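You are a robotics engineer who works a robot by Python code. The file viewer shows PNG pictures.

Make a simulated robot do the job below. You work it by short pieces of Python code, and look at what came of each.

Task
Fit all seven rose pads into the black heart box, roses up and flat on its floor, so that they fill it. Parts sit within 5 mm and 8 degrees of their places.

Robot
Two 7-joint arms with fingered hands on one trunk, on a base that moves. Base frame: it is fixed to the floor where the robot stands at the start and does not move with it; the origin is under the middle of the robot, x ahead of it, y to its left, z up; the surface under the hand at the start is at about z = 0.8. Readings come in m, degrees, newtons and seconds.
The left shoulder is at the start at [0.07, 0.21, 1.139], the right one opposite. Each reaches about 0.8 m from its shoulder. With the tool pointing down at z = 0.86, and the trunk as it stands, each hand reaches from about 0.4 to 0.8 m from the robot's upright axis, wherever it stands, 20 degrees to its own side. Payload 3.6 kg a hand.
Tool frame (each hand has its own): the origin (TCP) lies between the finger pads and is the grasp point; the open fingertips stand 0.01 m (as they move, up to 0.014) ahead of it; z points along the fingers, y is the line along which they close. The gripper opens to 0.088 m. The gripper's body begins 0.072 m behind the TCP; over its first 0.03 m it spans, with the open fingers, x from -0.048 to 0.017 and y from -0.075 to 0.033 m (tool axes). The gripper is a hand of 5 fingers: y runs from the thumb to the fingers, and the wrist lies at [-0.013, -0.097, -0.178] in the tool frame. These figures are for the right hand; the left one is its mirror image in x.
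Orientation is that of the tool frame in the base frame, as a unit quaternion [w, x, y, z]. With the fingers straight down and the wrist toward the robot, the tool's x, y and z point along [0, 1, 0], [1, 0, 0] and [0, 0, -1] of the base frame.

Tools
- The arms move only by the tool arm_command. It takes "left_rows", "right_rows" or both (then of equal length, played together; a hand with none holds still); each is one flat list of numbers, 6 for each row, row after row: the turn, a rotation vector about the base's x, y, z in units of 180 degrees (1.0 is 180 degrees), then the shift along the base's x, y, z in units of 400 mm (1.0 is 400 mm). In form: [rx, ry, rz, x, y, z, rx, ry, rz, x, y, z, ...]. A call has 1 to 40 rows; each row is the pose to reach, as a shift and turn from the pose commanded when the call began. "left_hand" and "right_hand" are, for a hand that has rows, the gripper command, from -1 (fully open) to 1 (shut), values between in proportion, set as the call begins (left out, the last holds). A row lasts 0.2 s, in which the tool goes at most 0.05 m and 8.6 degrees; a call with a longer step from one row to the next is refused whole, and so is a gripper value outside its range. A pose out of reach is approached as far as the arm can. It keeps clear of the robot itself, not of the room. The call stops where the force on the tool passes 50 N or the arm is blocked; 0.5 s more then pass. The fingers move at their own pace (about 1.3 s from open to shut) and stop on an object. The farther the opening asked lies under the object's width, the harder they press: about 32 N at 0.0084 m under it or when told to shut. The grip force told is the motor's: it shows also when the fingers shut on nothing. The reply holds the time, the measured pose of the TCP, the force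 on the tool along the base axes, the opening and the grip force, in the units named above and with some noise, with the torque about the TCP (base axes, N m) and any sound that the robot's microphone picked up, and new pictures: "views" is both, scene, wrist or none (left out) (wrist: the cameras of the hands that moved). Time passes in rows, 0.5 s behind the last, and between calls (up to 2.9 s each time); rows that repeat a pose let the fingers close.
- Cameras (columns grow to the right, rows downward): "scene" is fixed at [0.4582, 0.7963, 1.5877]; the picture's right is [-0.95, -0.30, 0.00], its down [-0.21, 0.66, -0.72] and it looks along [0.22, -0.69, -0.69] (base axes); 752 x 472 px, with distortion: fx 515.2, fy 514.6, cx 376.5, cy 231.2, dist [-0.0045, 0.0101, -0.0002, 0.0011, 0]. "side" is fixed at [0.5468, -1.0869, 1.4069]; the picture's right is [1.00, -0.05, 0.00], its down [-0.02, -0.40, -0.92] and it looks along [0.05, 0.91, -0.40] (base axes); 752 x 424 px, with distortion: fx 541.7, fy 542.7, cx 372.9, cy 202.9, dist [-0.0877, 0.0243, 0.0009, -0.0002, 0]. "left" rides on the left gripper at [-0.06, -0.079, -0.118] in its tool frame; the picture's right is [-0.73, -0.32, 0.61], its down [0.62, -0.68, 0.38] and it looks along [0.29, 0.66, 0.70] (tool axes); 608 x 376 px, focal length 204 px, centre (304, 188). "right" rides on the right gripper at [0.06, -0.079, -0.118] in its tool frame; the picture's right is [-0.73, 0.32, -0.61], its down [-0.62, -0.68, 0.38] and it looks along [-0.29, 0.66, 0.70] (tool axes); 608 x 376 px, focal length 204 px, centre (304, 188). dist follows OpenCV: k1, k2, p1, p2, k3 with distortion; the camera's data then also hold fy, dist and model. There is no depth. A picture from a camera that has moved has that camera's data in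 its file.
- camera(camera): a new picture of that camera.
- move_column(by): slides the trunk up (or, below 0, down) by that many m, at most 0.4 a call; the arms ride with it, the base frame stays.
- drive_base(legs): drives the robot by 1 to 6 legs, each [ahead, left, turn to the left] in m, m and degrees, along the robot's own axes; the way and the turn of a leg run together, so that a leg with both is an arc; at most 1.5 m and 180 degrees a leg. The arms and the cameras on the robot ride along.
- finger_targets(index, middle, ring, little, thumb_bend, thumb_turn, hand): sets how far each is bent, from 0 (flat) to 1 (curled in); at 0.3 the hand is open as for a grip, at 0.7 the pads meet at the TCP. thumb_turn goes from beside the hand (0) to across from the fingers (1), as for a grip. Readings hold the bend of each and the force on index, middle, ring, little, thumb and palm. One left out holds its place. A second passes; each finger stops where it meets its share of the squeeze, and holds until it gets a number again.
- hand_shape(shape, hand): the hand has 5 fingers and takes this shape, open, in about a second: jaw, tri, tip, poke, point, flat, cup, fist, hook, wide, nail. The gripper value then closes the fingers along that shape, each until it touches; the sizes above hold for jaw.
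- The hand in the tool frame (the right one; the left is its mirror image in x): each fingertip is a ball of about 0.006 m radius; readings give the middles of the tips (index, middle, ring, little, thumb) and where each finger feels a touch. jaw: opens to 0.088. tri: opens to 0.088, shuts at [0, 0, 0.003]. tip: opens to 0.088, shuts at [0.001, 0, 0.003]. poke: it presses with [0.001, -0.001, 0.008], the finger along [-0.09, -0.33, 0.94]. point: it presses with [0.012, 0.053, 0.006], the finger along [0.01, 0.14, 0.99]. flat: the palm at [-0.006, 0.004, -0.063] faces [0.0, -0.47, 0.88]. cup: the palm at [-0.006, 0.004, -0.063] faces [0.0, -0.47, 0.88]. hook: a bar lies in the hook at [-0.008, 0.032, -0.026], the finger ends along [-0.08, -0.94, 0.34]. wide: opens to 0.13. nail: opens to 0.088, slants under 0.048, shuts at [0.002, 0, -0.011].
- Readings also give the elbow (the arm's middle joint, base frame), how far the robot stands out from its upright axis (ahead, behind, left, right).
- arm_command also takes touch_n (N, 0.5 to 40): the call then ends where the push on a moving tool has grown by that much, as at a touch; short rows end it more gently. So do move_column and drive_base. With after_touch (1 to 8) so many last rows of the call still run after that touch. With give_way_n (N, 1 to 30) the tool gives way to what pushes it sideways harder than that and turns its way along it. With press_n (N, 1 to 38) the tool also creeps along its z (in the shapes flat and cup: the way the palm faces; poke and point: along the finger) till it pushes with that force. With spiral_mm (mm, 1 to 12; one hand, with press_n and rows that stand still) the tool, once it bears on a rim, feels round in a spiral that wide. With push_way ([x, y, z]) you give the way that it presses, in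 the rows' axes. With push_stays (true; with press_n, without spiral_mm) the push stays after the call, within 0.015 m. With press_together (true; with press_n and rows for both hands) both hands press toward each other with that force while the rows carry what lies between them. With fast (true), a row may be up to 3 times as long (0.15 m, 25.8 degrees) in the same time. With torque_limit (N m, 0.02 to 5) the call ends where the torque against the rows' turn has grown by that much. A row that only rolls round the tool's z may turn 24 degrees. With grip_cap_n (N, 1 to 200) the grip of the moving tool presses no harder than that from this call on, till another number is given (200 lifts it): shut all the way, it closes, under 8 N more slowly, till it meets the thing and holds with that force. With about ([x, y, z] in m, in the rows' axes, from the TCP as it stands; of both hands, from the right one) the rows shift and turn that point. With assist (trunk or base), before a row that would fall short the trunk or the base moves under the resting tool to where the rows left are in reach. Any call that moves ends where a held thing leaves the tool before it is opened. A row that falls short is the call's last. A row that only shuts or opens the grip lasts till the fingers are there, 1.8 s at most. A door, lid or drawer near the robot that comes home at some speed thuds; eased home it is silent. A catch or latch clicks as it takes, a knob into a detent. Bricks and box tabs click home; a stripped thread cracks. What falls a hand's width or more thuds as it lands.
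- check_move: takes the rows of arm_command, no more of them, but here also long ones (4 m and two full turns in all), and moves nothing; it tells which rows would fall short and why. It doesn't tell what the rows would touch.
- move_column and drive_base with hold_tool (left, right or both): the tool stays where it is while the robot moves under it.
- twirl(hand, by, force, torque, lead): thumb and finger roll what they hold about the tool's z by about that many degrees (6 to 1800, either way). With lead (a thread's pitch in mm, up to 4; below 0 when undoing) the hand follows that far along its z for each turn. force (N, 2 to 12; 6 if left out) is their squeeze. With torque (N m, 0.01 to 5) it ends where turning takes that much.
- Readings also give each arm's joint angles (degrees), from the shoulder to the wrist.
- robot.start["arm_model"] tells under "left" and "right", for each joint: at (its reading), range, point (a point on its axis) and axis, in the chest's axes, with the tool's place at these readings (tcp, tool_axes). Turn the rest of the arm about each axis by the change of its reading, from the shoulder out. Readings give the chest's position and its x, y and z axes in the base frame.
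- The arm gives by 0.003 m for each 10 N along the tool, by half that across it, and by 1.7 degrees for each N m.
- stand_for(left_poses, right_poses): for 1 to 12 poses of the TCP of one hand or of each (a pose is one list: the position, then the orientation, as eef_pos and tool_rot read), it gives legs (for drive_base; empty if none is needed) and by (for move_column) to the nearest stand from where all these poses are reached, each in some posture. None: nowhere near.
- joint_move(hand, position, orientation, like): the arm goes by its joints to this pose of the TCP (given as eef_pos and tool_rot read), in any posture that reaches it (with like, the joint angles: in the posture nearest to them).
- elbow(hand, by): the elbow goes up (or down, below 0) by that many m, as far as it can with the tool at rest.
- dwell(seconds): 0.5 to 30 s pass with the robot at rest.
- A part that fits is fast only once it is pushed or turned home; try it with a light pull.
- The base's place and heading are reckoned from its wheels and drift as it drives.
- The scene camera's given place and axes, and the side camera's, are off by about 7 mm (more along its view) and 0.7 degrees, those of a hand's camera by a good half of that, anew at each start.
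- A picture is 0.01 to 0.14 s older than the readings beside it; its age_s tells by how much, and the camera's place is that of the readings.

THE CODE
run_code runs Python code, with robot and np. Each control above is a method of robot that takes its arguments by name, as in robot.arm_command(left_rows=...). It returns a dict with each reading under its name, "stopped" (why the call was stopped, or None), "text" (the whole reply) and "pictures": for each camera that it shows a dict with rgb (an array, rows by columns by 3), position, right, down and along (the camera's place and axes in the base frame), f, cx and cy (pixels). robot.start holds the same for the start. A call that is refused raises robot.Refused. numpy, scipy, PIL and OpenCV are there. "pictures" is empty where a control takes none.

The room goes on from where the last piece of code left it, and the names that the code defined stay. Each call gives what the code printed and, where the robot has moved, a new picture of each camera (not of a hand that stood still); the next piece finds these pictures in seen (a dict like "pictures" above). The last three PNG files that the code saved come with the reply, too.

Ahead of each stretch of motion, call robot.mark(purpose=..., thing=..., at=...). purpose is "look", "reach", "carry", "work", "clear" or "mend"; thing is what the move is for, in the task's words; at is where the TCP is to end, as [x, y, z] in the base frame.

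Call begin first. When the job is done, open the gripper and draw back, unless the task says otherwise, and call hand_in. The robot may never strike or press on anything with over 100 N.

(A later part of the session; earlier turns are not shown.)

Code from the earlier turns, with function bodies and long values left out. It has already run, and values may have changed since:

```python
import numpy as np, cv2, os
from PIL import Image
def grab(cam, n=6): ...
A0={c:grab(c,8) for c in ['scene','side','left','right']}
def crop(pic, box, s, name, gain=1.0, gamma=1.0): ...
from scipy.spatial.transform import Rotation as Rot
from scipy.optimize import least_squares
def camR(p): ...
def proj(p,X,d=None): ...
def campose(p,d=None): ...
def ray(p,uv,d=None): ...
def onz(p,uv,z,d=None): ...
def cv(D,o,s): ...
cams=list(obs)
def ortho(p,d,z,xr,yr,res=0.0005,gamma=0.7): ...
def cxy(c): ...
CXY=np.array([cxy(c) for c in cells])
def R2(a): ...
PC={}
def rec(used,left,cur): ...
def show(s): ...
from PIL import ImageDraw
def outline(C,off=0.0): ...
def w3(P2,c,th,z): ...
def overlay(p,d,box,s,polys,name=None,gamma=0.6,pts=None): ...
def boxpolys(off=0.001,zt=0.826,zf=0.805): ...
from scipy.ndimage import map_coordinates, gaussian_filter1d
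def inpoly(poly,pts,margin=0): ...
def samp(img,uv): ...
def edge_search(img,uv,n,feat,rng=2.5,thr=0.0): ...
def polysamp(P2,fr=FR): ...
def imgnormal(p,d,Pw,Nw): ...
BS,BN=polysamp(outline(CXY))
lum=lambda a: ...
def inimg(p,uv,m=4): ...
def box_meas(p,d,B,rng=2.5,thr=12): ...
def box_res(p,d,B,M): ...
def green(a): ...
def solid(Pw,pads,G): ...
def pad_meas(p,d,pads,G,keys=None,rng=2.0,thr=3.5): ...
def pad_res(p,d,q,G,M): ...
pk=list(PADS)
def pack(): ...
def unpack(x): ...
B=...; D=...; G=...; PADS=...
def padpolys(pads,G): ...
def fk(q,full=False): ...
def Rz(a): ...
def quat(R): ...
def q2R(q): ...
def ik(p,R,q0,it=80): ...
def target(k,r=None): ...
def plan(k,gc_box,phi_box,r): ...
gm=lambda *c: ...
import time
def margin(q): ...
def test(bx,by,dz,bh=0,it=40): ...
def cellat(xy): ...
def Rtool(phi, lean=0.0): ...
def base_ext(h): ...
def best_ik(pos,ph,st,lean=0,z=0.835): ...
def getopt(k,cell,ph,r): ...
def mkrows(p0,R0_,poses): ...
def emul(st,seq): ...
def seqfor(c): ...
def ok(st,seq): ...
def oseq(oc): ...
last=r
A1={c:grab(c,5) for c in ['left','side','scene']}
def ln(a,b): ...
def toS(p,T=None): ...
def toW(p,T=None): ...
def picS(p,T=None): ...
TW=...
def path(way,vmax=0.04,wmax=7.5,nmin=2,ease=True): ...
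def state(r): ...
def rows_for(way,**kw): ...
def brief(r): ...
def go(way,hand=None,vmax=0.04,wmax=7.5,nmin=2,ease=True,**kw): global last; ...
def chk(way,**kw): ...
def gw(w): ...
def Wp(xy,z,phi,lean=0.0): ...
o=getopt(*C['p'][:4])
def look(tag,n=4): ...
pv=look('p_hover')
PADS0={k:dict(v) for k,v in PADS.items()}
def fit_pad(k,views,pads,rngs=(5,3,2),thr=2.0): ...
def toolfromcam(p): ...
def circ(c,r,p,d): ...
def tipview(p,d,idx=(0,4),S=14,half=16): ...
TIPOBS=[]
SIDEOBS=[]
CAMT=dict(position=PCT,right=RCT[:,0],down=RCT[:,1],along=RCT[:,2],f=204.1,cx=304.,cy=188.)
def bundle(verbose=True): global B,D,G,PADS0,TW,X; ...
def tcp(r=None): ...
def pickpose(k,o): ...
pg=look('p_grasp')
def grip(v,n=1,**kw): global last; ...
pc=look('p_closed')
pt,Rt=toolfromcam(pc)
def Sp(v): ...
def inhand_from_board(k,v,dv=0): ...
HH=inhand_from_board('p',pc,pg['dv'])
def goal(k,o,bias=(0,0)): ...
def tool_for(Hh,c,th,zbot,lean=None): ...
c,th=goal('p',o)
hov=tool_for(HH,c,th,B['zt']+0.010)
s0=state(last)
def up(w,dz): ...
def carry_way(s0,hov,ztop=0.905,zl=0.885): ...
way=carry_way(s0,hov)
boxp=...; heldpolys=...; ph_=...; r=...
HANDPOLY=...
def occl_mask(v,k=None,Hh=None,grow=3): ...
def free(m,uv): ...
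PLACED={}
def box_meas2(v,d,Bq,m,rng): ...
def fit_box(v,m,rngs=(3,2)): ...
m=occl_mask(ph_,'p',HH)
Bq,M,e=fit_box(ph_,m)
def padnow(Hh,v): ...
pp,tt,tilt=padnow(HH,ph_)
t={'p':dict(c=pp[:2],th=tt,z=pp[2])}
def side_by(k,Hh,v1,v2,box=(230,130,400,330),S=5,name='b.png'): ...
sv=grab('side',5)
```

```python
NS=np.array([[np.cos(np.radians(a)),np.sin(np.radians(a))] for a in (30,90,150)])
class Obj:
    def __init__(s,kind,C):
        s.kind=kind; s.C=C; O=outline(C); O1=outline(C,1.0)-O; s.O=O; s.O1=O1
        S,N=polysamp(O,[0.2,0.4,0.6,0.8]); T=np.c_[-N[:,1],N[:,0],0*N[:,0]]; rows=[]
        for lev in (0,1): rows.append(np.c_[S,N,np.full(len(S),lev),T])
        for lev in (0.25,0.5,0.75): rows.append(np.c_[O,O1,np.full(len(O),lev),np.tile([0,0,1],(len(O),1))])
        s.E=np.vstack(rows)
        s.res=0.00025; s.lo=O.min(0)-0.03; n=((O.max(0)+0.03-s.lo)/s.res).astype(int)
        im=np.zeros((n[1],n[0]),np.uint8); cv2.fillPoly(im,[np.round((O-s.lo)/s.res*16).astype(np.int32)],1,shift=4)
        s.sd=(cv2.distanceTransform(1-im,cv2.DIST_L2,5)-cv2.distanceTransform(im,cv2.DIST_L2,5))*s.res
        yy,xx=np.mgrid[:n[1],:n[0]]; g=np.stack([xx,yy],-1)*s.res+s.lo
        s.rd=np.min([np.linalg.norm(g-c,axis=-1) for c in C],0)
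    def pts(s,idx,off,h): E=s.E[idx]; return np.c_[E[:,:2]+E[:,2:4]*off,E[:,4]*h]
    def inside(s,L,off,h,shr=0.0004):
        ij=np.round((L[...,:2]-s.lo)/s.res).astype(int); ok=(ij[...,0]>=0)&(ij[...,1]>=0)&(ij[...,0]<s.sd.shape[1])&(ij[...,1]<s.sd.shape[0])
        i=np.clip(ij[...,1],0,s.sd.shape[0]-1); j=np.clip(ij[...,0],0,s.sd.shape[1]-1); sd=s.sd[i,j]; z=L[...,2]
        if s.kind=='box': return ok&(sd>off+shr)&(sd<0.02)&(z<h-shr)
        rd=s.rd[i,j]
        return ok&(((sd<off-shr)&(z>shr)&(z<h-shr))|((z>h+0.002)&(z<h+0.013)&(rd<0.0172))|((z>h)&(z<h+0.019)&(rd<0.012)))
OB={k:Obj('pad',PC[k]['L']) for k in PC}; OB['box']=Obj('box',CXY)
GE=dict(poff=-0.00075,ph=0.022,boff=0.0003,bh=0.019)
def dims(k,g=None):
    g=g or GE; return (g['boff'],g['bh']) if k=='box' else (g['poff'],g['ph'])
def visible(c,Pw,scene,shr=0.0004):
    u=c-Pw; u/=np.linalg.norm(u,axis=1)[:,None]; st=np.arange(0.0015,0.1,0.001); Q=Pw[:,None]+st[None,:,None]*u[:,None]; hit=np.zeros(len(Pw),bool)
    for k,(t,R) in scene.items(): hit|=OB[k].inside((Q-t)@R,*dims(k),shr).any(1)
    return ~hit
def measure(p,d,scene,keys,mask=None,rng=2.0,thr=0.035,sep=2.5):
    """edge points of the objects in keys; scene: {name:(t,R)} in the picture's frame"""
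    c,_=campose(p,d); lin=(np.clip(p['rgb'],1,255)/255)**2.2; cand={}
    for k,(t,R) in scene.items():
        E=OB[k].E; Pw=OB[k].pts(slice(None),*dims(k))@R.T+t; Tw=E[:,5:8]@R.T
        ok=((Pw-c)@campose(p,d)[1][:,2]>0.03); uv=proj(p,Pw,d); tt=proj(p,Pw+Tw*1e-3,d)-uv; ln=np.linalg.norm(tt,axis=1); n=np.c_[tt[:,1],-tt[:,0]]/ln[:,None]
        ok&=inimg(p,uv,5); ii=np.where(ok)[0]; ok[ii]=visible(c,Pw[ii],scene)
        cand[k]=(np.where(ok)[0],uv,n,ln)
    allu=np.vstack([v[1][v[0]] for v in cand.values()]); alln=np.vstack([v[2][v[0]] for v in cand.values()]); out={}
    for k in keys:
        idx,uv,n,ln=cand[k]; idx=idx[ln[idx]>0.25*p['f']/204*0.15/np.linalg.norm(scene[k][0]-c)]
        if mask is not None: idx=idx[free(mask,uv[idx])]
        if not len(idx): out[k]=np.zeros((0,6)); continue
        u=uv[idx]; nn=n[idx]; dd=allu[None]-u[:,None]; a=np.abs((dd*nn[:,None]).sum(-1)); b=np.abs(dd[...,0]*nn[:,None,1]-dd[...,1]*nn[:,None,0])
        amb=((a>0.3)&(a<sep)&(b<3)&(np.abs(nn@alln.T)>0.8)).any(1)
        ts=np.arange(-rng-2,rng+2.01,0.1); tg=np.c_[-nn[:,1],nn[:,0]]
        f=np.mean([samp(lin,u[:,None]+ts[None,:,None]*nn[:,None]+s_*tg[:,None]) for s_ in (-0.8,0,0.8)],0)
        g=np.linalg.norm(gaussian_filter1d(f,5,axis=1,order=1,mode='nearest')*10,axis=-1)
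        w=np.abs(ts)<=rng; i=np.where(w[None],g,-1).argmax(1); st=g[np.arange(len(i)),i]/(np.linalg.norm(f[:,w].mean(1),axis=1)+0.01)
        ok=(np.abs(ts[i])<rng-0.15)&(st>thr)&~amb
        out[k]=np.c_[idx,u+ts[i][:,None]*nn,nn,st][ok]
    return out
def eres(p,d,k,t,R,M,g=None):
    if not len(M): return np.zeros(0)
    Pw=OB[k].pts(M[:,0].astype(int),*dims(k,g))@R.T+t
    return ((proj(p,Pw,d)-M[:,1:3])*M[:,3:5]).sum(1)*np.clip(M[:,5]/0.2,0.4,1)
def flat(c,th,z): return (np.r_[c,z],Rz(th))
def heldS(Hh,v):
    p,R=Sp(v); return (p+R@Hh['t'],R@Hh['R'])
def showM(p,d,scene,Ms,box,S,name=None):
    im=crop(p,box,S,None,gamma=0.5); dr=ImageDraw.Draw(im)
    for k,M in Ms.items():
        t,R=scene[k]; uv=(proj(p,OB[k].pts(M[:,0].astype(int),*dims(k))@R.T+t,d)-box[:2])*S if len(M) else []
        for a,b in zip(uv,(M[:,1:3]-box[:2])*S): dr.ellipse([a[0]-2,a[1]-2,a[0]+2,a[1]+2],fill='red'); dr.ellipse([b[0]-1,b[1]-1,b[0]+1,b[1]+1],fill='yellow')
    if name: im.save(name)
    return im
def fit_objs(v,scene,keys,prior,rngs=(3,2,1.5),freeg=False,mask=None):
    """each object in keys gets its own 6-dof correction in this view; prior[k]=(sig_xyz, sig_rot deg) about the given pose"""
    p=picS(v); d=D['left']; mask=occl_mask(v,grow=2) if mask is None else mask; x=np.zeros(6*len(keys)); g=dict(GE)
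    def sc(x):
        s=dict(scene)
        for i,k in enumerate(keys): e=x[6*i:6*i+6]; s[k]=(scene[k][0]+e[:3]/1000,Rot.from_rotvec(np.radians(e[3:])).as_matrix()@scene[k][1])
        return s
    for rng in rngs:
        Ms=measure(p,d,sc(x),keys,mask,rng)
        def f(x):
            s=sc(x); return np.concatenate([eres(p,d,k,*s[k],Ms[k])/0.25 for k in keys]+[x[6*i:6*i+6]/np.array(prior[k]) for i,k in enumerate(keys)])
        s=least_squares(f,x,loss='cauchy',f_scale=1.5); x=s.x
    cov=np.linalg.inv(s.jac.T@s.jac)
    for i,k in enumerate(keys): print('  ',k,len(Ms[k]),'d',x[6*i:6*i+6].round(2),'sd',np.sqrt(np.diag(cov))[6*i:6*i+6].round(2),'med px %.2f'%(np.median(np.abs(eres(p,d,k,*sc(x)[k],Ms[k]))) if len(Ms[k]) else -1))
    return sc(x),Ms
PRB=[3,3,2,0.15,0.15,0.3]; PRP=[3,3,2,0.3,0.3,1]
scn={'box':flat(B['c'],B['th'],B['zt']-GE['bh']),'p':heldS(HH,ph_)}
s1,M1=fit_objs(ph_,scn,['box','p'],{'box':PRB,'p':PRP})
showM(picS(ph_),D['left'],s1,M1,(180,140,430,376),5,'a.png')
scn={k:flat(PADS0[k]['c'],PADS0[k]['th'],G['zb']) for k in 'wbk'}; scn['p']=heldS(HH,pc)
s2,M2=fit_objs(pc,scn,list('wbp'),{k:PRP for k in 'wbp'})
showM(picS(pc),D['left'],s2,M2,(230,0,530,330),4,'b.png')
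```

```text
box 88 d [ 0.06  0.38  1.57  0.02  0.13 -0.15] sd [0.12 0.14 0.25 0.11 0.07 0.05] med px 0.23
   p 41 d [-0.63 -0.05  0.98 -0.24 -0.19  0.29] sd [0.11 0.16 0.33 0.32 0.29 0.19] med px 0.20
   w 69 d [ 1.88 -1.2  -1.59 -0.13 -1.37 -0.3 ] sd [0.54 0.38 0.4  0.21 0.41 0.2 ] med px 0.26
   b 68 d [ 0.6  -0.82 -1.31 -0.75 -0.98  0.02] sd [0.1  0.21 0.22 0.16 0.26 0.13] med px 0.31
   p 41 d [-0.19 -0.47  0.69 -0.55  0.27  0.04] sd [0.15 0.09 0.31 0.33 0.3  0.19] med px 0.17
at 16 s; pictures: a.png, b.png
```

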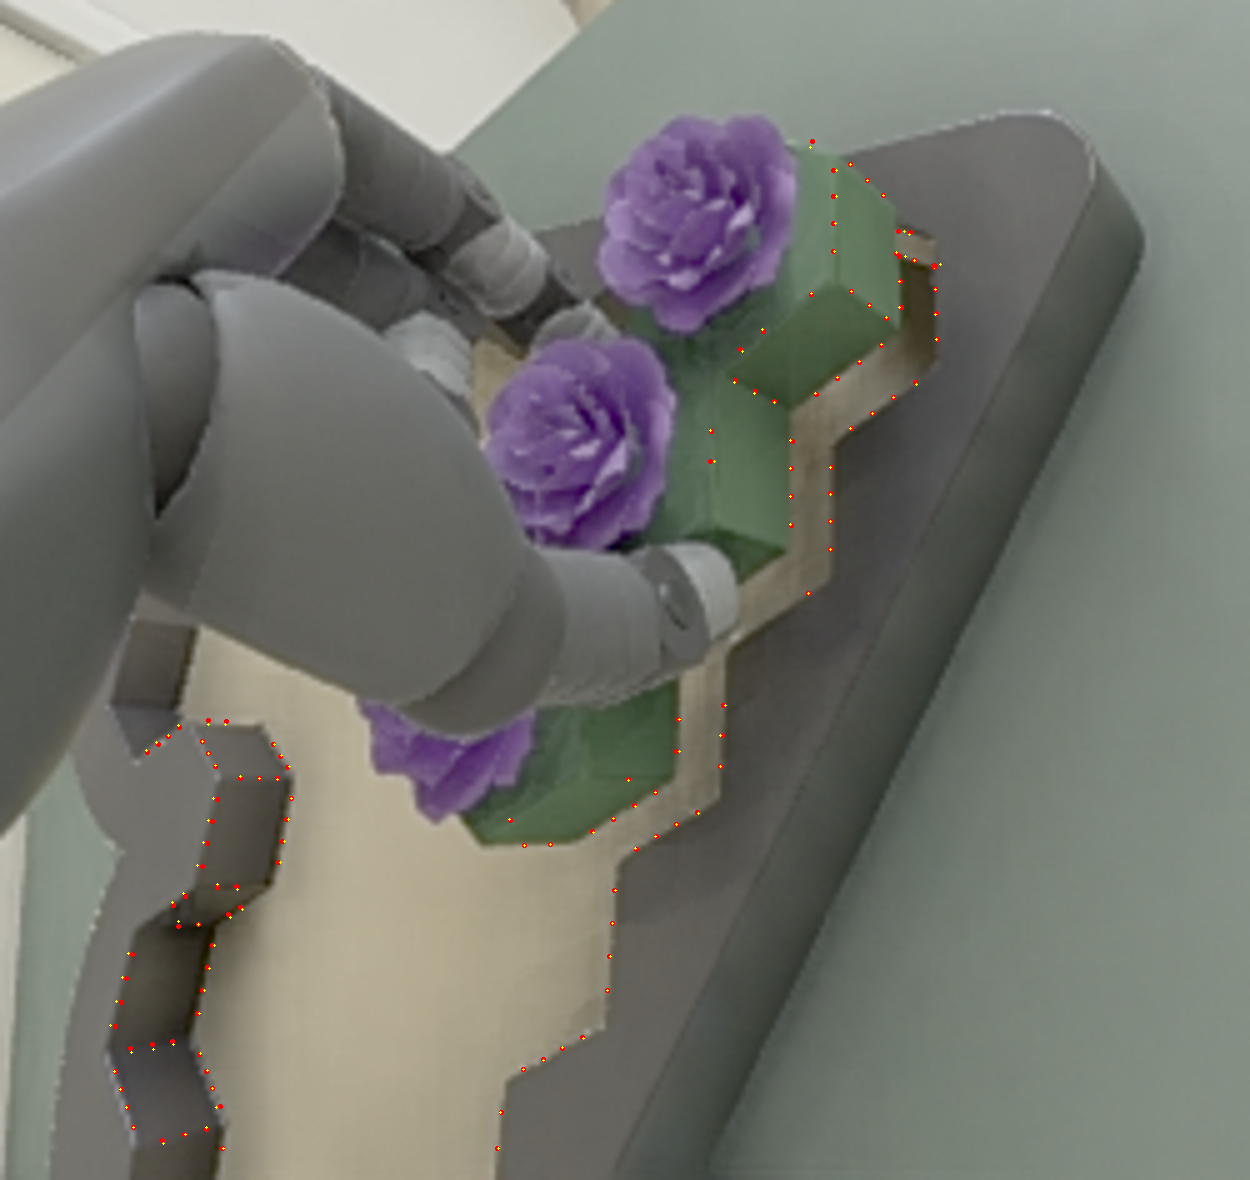

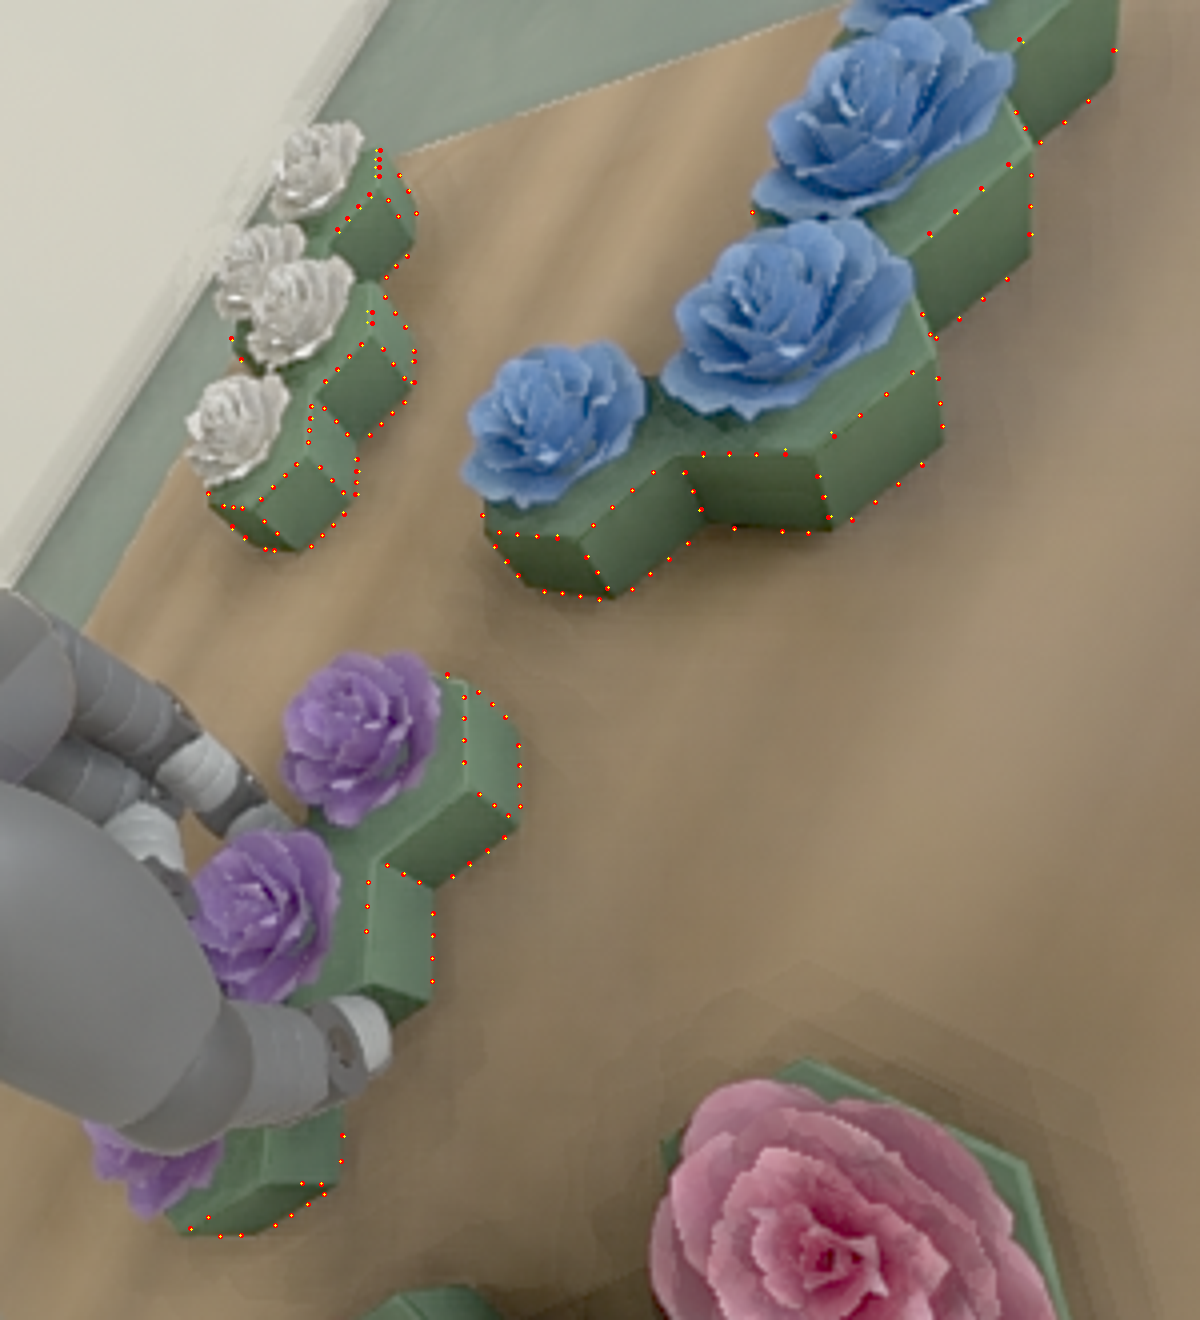

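```python
def polarity(p,M):
    a=samp(p['rgb'],M[:,1:3]+1.2*M[:,3:5]).mean(-1); b=samp(p['rgb'],M[:,1:3]-1.2*M[:,3:5]).mean(-1); return np.clip((a-b)/(a+b+1)*3,-1,1)
# state of the big fit
ST=dict(D={c:D[c].copy() for c in cams},TW=TW.copy(),zb=G['zb'],zt=B['zt'],box=np.r_[B['c'],B['th']],GE=dict(GE),fs=0.0,pol={c:0.0 for c in cams},
        pose={k:np.r_[PADS0[k]['c'],PADS0[k]['th']] for k in pk},held={})
ST['pose']['p_1']=np.r_[PADS['p']['c'],PADS['p']['th']]
pp=heldS(HH,pc); ST['pose']['p_2']=np.r_[pp[0][:2],np.degrees(np.arctan2(pp[1][1,0],pp[1][0,0]))]
VIEWS=[dict(cam=c,pic=A0[c],odo=False,objs=['box']+pk,mask=None) for c in cams]
VIEWS[cams.index('left')]['mask']=occl_mask(A0['left'])
def hv(v,objs,**kw): return dict(cam='left',pic=v,odo=True,objs=objs,mask=occl_mask(v,grow=2),dv=np.zeros(6),**kw)
VIEWS+=[hv(A1['left'],['box','w']),hv(pv,['w','b','r','k','p_1']),hv(pg,['w','b','k','p_1']),hv(pc,['w','b','k','p_2']),hv(ph_,['box','H'],hold=('p',pc,'p_2'))]
def vpic(vw,S_):
    p=picS(vw['pic'],S_['TW']) if vw['odo'] else dict(vw['pic'])
    if vw['cam']=='left': p['f']=p['f']*(1+S_['fs'])
    return p,S_['D'][vw['cam']]+vw.get('dv',0)
def vscene(vw,S_):
    sc={}
    for n in vw['objs']:
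        if n=='box': sc[n]=flat(S_['box'][:2],S_['box'][2],S_['zt']-S_['GE']['bh'])
        elif n=='H':
            k,vc,pn_=vw['hold']; w0=[w for w in VIEWS if w['pic'] is vc][0]; w1=[w for w in VIEWS if w['pic'] is vw.get('via',vw['pic'])][0]
            c0,R0c=campose(*vpic(w0,S_)); c1,R1c=campose(*vpic(w1,S_)); t,R=flat(S_['pose'][pn_][:2],S_['pose'][pn_][2],S_['zb']); Rr=R1c@R0c.T
            sc[k]=(c1+Rr@(t-c0),Rr@R)
        else: q=S_['pose'][n]; sc[n[0]]=flat(q[:2],q[2],S_['zt']-S_['GE']['bh'] if n.endswith('in') else S_['zb'])
    return sc
m=np.zeros((424,752),np.uint8); m[:262,391:403]=1; m[:246,391:423]=1
def free(m,uv): return m[np.clip(uv[:,1].astype(int),0,m.shape[0]-1),np.clip(uv[:,0].astype(int),0,m.shape[1]-1)]==0
VIEWS.append(dict(cam='side',pic=sv,odo=False,objs=['box','H'],hold=('p',pc,'p_2'),via=ph_,mask=m))
def big(rng=2.0,fixfs=False,remeasure=True,verbose=True):
    global GE
    for vw in VIEWS:
        if remeasure or 'M' not in vw:
            p,d=vpic(vw,ST); sc=vscene(vw,ST); vw['M']=measure(p,d,sc,list(sc),vw['mask'],rng); vw['pol']={k:polarity(p,M) for k,M in vw['M'].items()}
    pn_=list(ST['pose']); hvw=[w for w in VIEWS if 'dv' in w]; gk=list(GE)
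    x0=np.r_[np.concatenate([ST['D'][c] for c in cams]),ST['TW'],ST['zb'],ST['zt'],ST['box'],[ST['GE'][k] for k in gk],ST['fs'],[ST['pol'][c] for c in cams],np.concatenate([ST['pose'][n] for n in pn_]),np.concatenate([w['dv'] for w in hvw])]
    def un(x):
        S_=dict(D=dict(zip(cams,x[:24].reshape(4,6))),TW=x[24:28],zb=x[28],zt=x[29],box=x[30:33],GE=dict(zip(gk,x[33:37])),fs=x[37],pol=dict(zip(cams,x[38:42])),pose=dict(zip(pn_,x[42:42+3*len(pn_)].reshape(-1,3))))
        for w,e in zip(hvw,x[42+3*len(pn_):].reshape(-1,6)): w['dv']=e
        return S_
    def f(x,rep=False):
        S_=un(x); r=[]; pr=[]
        for vw in VIEWS:
            p,d=vpic(vw,S_); sc=vscene(vw,S_); n0=len(r)
            for k,M in vw['M'].items():
                if len(M): r.append((eres(p,d,k,*sc[k],M,S_['GE'])+S_['pol'][vw['cam']]*vw['pol'][k]*np.clip(M[:,5]/0.2,0.4,1))/0.25)
            if 'dv' in vw: pr+=[vw['dv'][:3]/0.0003,vw['dv'][3:]/np.radians(0.04)]
            if rep: print('  ',vw['cam'],vw['pic'].get('tag'),{k:len(M) for k,M in vw['M'].items()},'%.2f'%(0.25*np.median(np.abs(np.concatenate(r[n0:])))),(np.r_[vw['dv'][:3]*1000,np.degrees(vw['dv'][3:])]).round(2) if 'dv' in vw else '')
        for c in cams:
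            s=1 if c in('scene','side') else 0.55; pr+=[S_['D'][c][:3]/(0.005*s),S_['D'][c][3:]/np.radians(0.45*s)]
        ct=dict(CAMT,f=204.1*(1+S_['fs']))
        for t,uv,sg in TIPOBS: pr.append((proj(ct,t,S_['D']['left'])[0]-uv)/sg)
        for t,uv in SIDEOBS: pr.append((proj(A0['side'],toS(t,S_['TW']),S_['D']['side'])[0]-uv)/0.6)
        pr.append([S_['TW'][2]/0.0005,S_['fs']/(1e-5 if fixfs else 0.005)])
        r=np.concatenate(r); r=np.sign(r)*1.5*np.sqrt(np.log1p((r/1.5)**2))
        return np.r_[r,np.concatenate(pr)]
    s=least_squares(f,x0,x_scale='jac',max_nfev=12); ST.update(un(s.x)); GE=dict(ST['GE'])
    if verbose:
        f(s.x,True); print('cost',s.cost,'TW',ST['TW'],'Dl',ST['D']['left'][:3]*1000,np.degrees(ST['D']['left'][3:]),'fs',ST['fs']); print({k:round(v*1000,2) for k,v in GE.items()},'zb',ST['zb'],'zt',ST['zt'],ST['box'],ST['pol'])
t0=time.time(); big(2.0,True); big(1.5,True); print(time.time()-t0)
```

```text
scene None {'box': 210, 'w': 41, 'b': 44, 'y': 49, 'r': 29, 'p': 55, 'k': 39, 'o': 20} 0.17 
   left None {'box': 106, 'w': 54, 'b': 69, 'y': 14, 'r': 20, 'p': 54, 'k': 24, 'o': 28} 0.17 
   right None {'box': 190, 'w': 42, 'b': 43, 'y': 0, 'r': 0, 'p': 0, 'k': 0, 'o': 0} 0.17 
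   side None {'box': 230, 'w': 32, 'b': 43, 'y': 59, 'r': 32, 'p': 20, 'k': 47, 'o': 24} 0.15 
   left start {'box': 132, 'w': 27} 0.13 [-0.48 -0.25 -0.42  0.02 -0.09  0.02]
   left p_hover {'w': 60, 'b': 54, 'r': 35, 'k': 22, 'p': 63} 0.21 [ 0.46 -0.25  0.47  0.   -0.03 -0.03]
   left p_grasp {'w': 71, 'b': 60, 'k': 18, 'p': 45} 0.23 [-0.09  0.22 -0.07 -0.02  0.03  0.02]
   left p_closed {'w': 71, 'b': 60, 'k': 17, 'p': 44} 0.24 [ 0.1   0.33  0.36  0.01  0.03 -0.01]
   left p_boxhover {'box': 83, 'p': 43} 0.25 [ 0.1  -0.18 -0.05  0.03  0.06 -0.06]
   side None {'box': 186, 'p': 44} 0.14 
cost 1733.840140219784 TW [ 0.0012 -0.0062 -0.0004 -0.6574] Dl [ 2.7145 -2.6625  1.551 ] [-0.238  -0.3465 -0.0215] fs 1.1169838637549359e-07
{'poff': np.float64(-0.74), 'ph': np.float64(21.08), 'boff': np.float64(0.4), 'bh': np.float64(19.91)} zb 0.8086210205411278 zt 0.830373054990936 [ 0.6245 -0.1164 -4.9178] {'scene': np.float64(0.12881637799908757), 'left': np.float64(0.022021215398042727), 'right': np.float64(0.055442749125296606), 'side': np.float64(0.13523437397601307)}
   scene None {'box': 215, 'w': 64, 'b': 59, 'y': 61, 'r': 38, 'p': 60, 'k': 56, 'o': 29} 0.17 
   left None {'box': 108, 'w': 73, 'b': 89, 'y': 16, 'r': 16, 'p': 58, 'k': 34, 'o': 32} 0.17 
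   right None {'box': 196, 'w': 56, 'b': 43, 'y': 0, 'r': 0, 'p': 0, 'k': 0, 'o': 0} 0.16 
   side None {'box': 233, 'w': 46, 'b': 40, 'y': 65, 'r': 28, 'p': 17, 'k': 42, 'o': 27} 0.13 
   left start {'box': 137, 'w': 39} 0.13 [-0.55 -0.29 -0.43  0.03 -0.1   0.03]
   left p_hover {'w': 59, 'b': 65, 'r': 36, 'k': 21, 'p': 60} 0.20 [ 0.4  -0.22  0.48  0.   -0.01 -0.04]
   left p_grasp {'w': 68, 'b': 68, 'k': 19, 'p': 42} 0.22 [-0.07  0.25 -0.06 -0.03  0.05  0.02]
   left p_closed {'w': 65, 'b': 68, 'k': 20, 'p': 43} 0.23 [ 0.13  0.35  0.35  0.    0.04 -0.01]
   left p_boxhover {'box': 88, 'p': 40} 0.26 [ 0.1  -0.25 -0.03  0.04  0.06 -0.07]
   side None {'box': 190, 'p': 57} 0.13 
cost 1574.6333053881551 TW [ 0.0013 -0.0063 -0.0004 -0.6614] Dl [ 2.5422 -2.6458  1.653 ] [-0.2338 -0.3007 -0.0294] fs 1.5651970059000567e-07
{'poff': np.float64(-0.67), 'ph': np.float64(20.84), 'boff': np.float64(0.44), 'bh': np.float64(20.01)} zb 0.8084775170836456 zt 0.8303166838285296 [ 0.6246 -0.1167 -4.9166] {'scene': np.float64(0.12400574164687117), 'left': np.float64(0.013213253018579067), 'right': np.float64(0.04997620682156564), 'side': np.float64(0.10463521940911247)}
76.81579637527466
at 16 s; pictures: none, as the robot has not moved
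```

```python
def relerr(k,o,sc,bias=(0,0)):
    tb,Rb=sc['box']; tp,Rp=sc[k]; cb,_=target(k); L=Rb.T@(tp-tb); Rr=Rb.T@Rp
    e=L[:2]-cb-np.array(bias); a=(np.degrees(np.arctan2(Rr[1,0],Rr[0,0]))-o['r']+180)%360-180
    print('  pad error in box frame mm',(e*1000).round(2),'turn %.2f'%a,'above floor %.1f'%(L[2]*1000),'tilt',np.degrees(Rr[:2,2]).round(2)); return e,a,L[2]
relerr('p',o,vscene(VIEWS[-1],ST))
import copy
keep=(copy.deepcopy(ST),[w['dv'].copy() for w in VIEWS if 'dv' in w])
big(1.5,False)
relerr('p',o,vscene(VIEWS[-1],ST))
```

```text
  pad error in box frame mm [-0.23 -1.57] turn 0.40 above floor 29.4 tilt [ 0.17 -0.29]
   scene None {'box': 214, 'w': 66, 'b': 60, 'y': 58, 'r': 39, 'p': 64, 'k': 57, 'o': 29} 0.16 
   left None {'box': 107, 'w': 74, 'b': 91, 'y': 15, 'r': 16, 'p': 60, 'k': 34, 'o': 31} 0.18 
   right None {'box': 196, 'w': 56, 'b': 42, 'y': 0, 'r': 0, 'p': 0, 'k': 0, 'o': 0} 0.16 
   side None {'box': 228, 'w': 50, 'b': 43, 'y': 67, 'r': 29, 'p': 19, 'k': 44, 'o': 30} 0.14 
   left start {'box': 137, 'w': 38} 0.12 [-0.54 -0.3  -0.56  0.02 -0.1   0.03]
   left p_hover {'w': 58, 'b': 65, 'r': 35, 'k': 22, 'p': 57} 0.19 [ 0.45 -0.19  0.49  0.01 -0.   -0.04]
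   left p_grasp {'w': 64, 'b': 68, 'k': 21, 'p': 38} 0.20 [-0.06  0.25 -0.02 -0.02  0.05  0.01]
   left p_closed {'w': 63, 'b': 69, 'k': 21, 'p': 41} 0.22 [ 0.12  0.35  0.39  0.01  0.05 -0.02]
   left p_boxhover {'box': 88, 'p': 40} 0.26 [ 0.06 -0.2   0.    0.03  0.06 -0.07]
   side None {'box': 184, 'p': 57} 0.12 
cost 1523.3834411040657 TW [ 0.0015 -0.0061 -0.0005 -0.6571] Dl [ 2.6065 -2.6355  1.4395] [-0.2359 -0.3245 -0.0499] fs 0.0012966117081689205
{'poff': np.float64(-0.68), 'ph': np.float64(20.78), 'boff': np.float64(0.43), 'bh': np.float64(20.0)} zb 0.8084801653461595 zt 0.8303059456488266 [ 0.6249 -0.1165 -4.8985] {'scene': np.float64(0.13245056844692113), 'left': np.float64(0.02144028405133912), 'right': np.float64(0.04905330833807021), 'side': np.float64(0.11623166699727999)}
  pad error in box frame mm [-0.23 -1.57] turn 0.41 above floor 29.4 tilt [ 0.15 -0.29]
at 16 s; pictures: none, as the robot has not moved
```

```python
def sync():
    global D,TW
    D={c:ST['D'][c].copy() for c in cams}; TW=ST['TW'].copy()
    B.update(c=ST['box'][:2].copy(),th=ST['box'][2],zt=ST['zt'],zf=ST['zt']-GE['bh'],off=GE['boff']); G.update(zb=ST['zb'],off=GE['poff'],h=GE['ph'])
    CAMT['f']=204.1*(1+ST['fs'])
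sync()
for k in pk: PADS[k]=dict(c=ST['pose'][k][:2].copy(),th=ST['pose'][k][2])
def picS(p,T=None):
    T=TW if T is None else T; q=dict(p); q['position']=toS(p['position'],T); Rr=Rz(T[3])
    for k in('right','down','along'): q[k]=Rr@p[k]
    q['f']=204.1*(1+ST['fs'])
    return q
def vpic(vw,S_):
    p=picS(vw['pic'],S_['TW']) if vw['odo'] else dict(vw['pic'])
    if vw['cam']=='left': p['f']=204.1*(1+S_['fs'])
    return p,S_['D'][vw['cam']]+vw.get('dv',0)
def to_tool(v,tR,dv=0):
    """a pose seen from the corrected camera, put into the tool frame"""
    c,R=campose(picS(v),D['left']+dv); ct,Rt=campose(CAMT,D['left']); Rr=Rt@R.T
    return dict(t=ct+Rr@(tR[0]-c),R=Rr@tR[1])
HH=to_tool(ph_,vscene(VIEWS[-1],ST)['p'],VIEWS[-2]['dv']); print('grip point in tool',HH['t']+HH['R']@np.r_[o['gl'],0])
def corrected(k,o,sc,zabove,bias=(0,0)):
    """tool pose (robot frame) that removes the seen error and leaves the pad's underside zabove over the floor"""
    e,a,z=relerr(k,o,sc,bias); p,phi,le=state(last); pS=toS(p); tp=sc[k][0]
    new=tp+np.r_[-(R2(B['th'])@e),zabove-z]+Rz(-a)@(pS-tp)
    return (toW(new),phi-a,le)
w1=corrected('p',o,vscene(VIEWS[-1],ST),0.0230); print(w1,state(last))
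r=go([w1],vmax=0.004,nmin=2)
p2=look('p_rim')
def boxpose(): return flat(B['c'],B['th'],B['zf'])
def assess(k,o,v,Hh,extra={},show=True,bias=(0,0),prp=[0.3,0.3,0.3,0.3,0.3,0.3]):
    scn={'box':boxpose(),k:heldS(Hh,v)}; scn.update(extra)
    s1,M1=fit_objs(v,scn,['box',k],{'box':[1.5,1.5,0.7,0.08,0.08,0.15],k:prp})
    if show: showM(picS(v),D['left'],s1,M1,(150,60,500,376),4,'a.png')
    relerr(k,o,s1,bias); return s1
sc=assess('p',o,p2,HH)
def sidecheck(k,o,Hh,v,sc,name='b.png',extra={}):
    sv=grab('side',5); Rr=boxpose()[1]@sc['box'][1].T; pad=(boxpose()[0]+Rr@(sc[k][0]-sc['box'][0]),Rr@sc[k][1])
    O=outline(PC[k]['L'],G['off']); pol=[(np.c_[O,np.full(len(O),z)]@pad[1].T+pad[0],col) for z,col in ((0,'yellow'),(G['h'],'red'))]
    overlay(sv,D['side'],(355,220,505,315),9,pol+boxp()[:1],name); return sv
sv2=sidecheck('p',o,HH,p2,sc)
```

```text
grip point in tool [ 0.0013 -0.0013  0.0196]
  pad error in box frame mm [-0.23 -1.57] turn 0.41 above floor 29.4 tilt [ 0.15 -0.29]
(array([ 0.6573, -0.0967,  0.8534]), np.float64(-94.43672097960923), np.float64(-0.1719978311068309)) (array([ 0.657 , -0.0983,  0.8598]), np.float64(-94.02839179965072), np.float64(-0.1719978311068309))
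t 16.6 stop None | W [ 0.6574 -0.0969  0.853 ] S [ 0.6566 -0.1025  0.8525] phi -94.53 lean -0.25 roll -0.09 | F [0.6, -0.5, 0.2] T [0.0, -0.04, 0.0] w 0.0296 grip 9.6 ff [9.1, 0.1, 0.0, 0.1, 9.0, 0.0]
   tips [0.0007 0.0204 0.0033] [-0.0004 -0.0217  0.0033] q [81.5, 67.1, -98.4, 86.4, 117.3, -46.6, -52.3] chest z 1.1417
    ["left joints allow a turn about the tool's z of: [50.0, -160.0]"] ['left_touch: [[-0.0002, 0.0171, 0.003], -, -, -, [0.0002, -0.018, 0.003]]']
   box 85 d [ 0.2   0.61 -0.67 -0.08  0.15 -0.09] sd [0.18 0.16 0.34 0.1  0.08 0.05] med px 0.29
   p 40 d [-0.28  0.13  0.51 -0.06  0.14  0.07] sd [0.12 0.13 0.29 0.27 0.23 0.15] med px 0.18
  pad error in box frame mm [-0.09 -0.52] turn 0.05 above floor 23.9 tilt [ 0.13 -0.35]
at 17 s; pictures: scene, left, side, a.png, b.png
```

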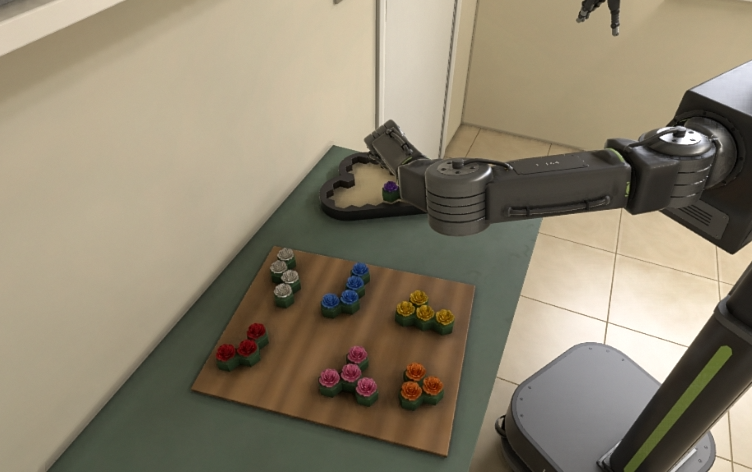

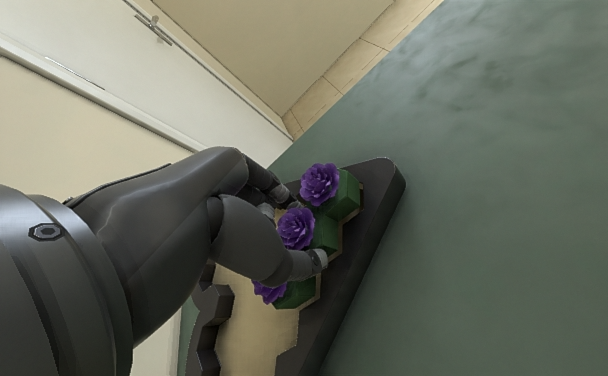

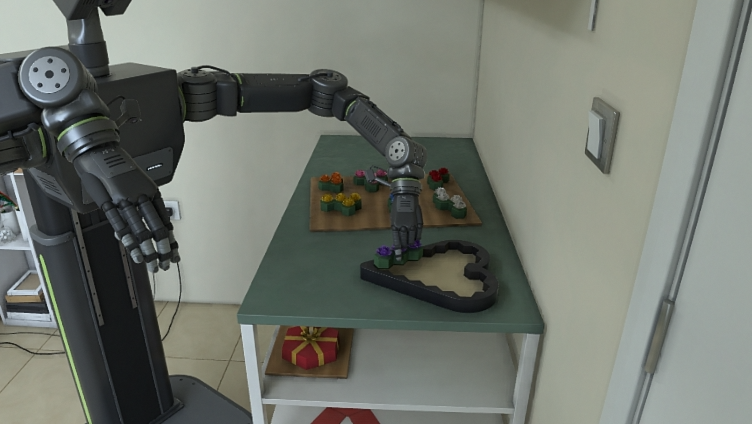

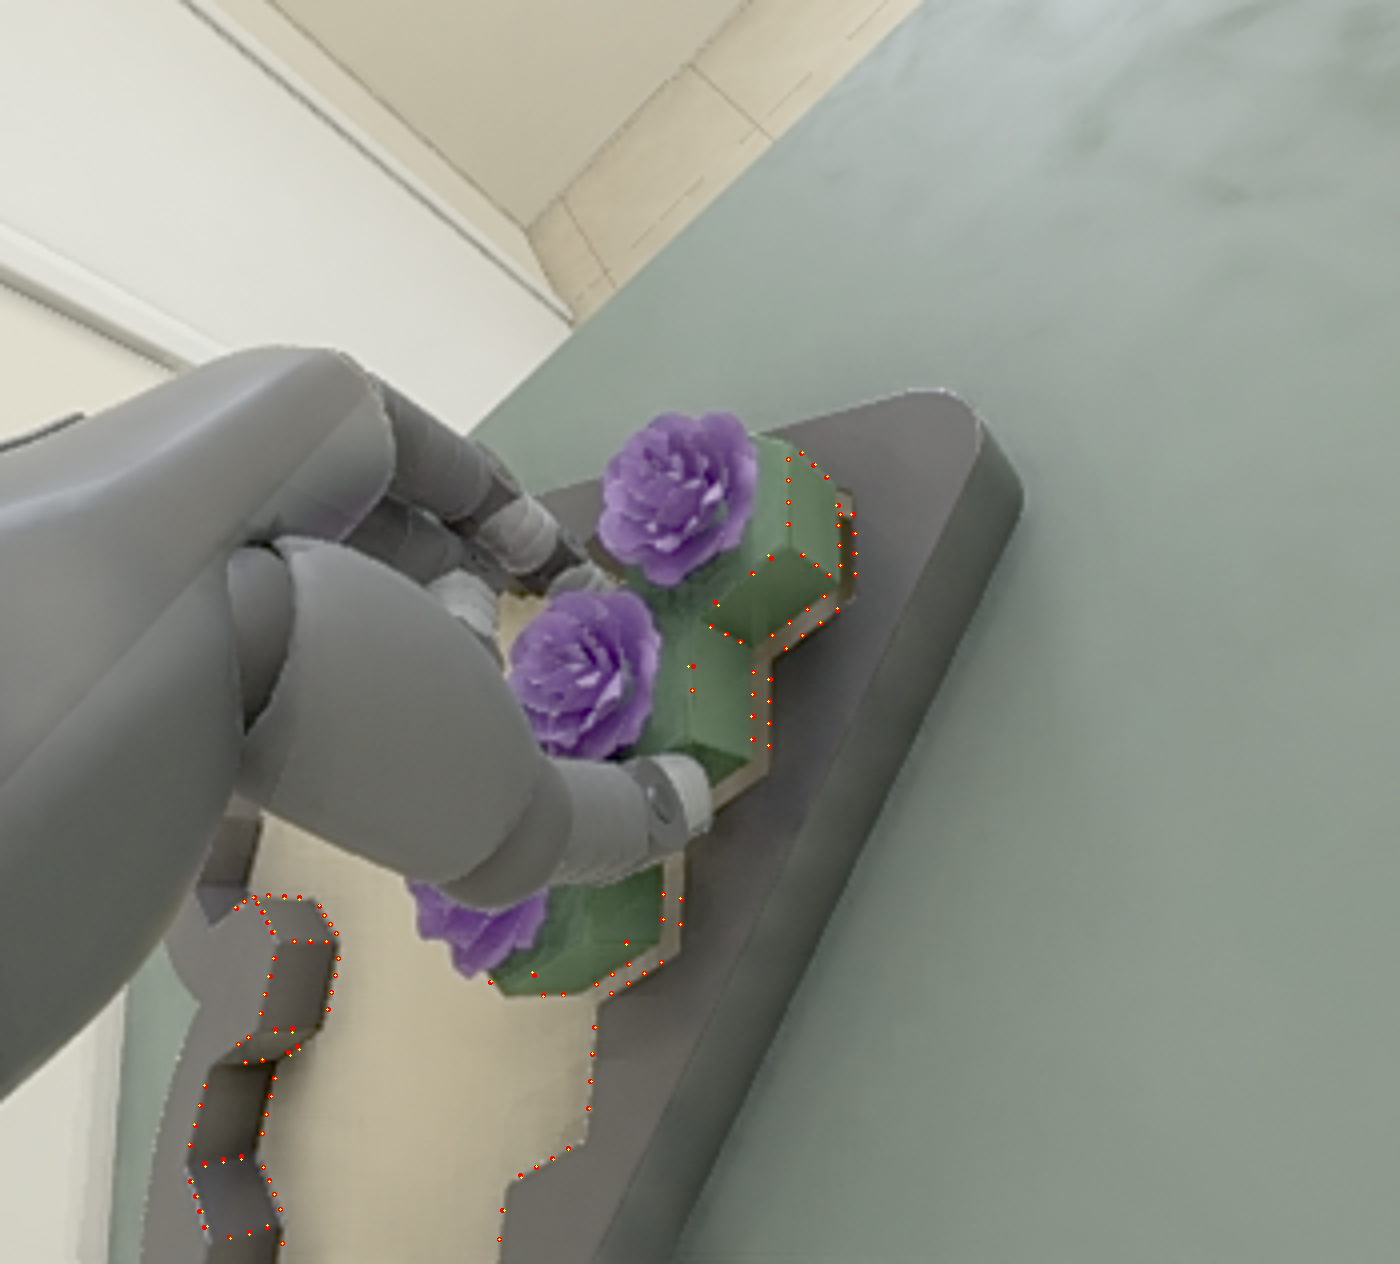

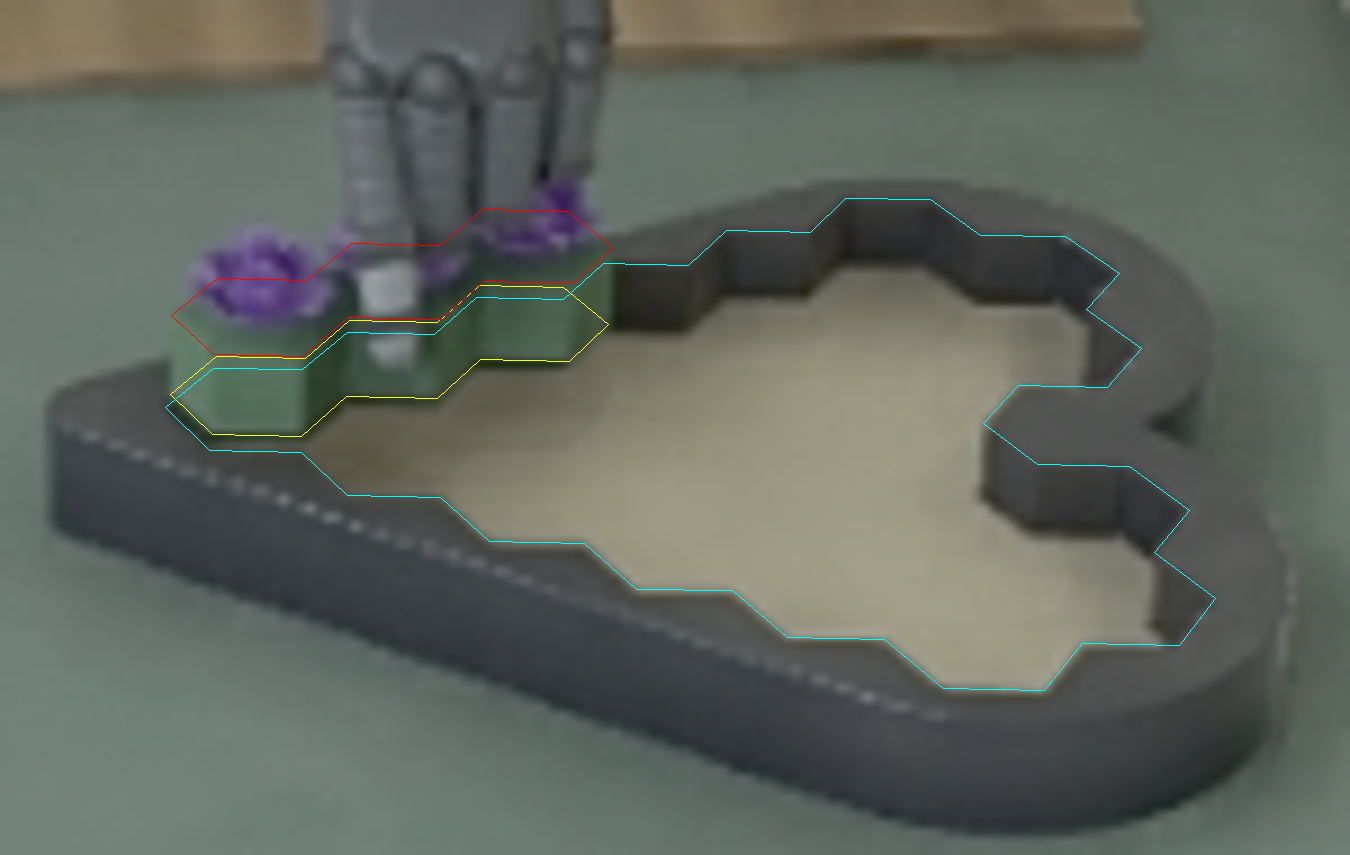

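```python
w2=corrected('p',o,sc,0.0095,bias=(0,-0.0002))
s0=state(last); wmid=(np.r_[w2[0][:2],s0[0][2]-0.0025],w2[1],w2[2])
r=go([wmid,w2],vmax=0.003,touch_n=2.5,ease=False)
p3=look('p_in'); sc=assess('p',o,p3,HH); sv=sidecheck('p',o,HH,p3,sc)
```

```text
pad error in box frame mm [-0.09 -0.32] turn 0.05 above floor 23.9 tilt [ 0.13 -0.35]
t 18.5 stop stopped in row 5 (left hand): the force on the tool changed by as much as was asked; the commanded pose now lies on the row's line, as far along as the tool got | W [ 0.6571 -0.0957  0.8396] S [ 0.6564 -0.1013  0.8391] phi -94.49 lean -0.24 roll -0.14 | F [0.0, -0.4, -0.8] T [0.03, 0.01, 0.0] w 0.0295 grip 9.9 ff [8.9, 0.0, 0.0, 0.1, 9.0, 0.0]
   tips [0.0007 0.0204 0.0033] [-0.0004 -0.0217  0.0033] q [83.1, 66.5, -102.5, 85.8, 119.5, -44.4, -54.1] chest z 1.1395
    ["left joints allow a turn about the tool's z of: [50.0, -20.0]", "stopped in row 5 (left hand): the force on the tool changed by as much as was asked; the commanded pose now lies on the row's line, as far along as the tool got"] ['left_touch: [[-0.0006, 0.0171, 0.0031], -, -, -, [-0.0001, -0.0172, 0.0032]]']
   box 67 d [ 0.37  0.94 -0.03 -0.3   0.25 -0.02] sd [0.21 0.18 0.29 0.15 0.07 0.07] med px 0.20
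   p 22 d [-0.12  0.13  0.14  0.    0.18  0.05] sd [0.13 0.15 0.21 0.27 0.26 0.18] med px 0.17
  pad error in box frame mm [-0.34  0.25] turn 0.00 above floor 9.6 tilt [ 0.09 -0.69]
at 18 s; pictures: scene, left, side, a.png, b.png
```

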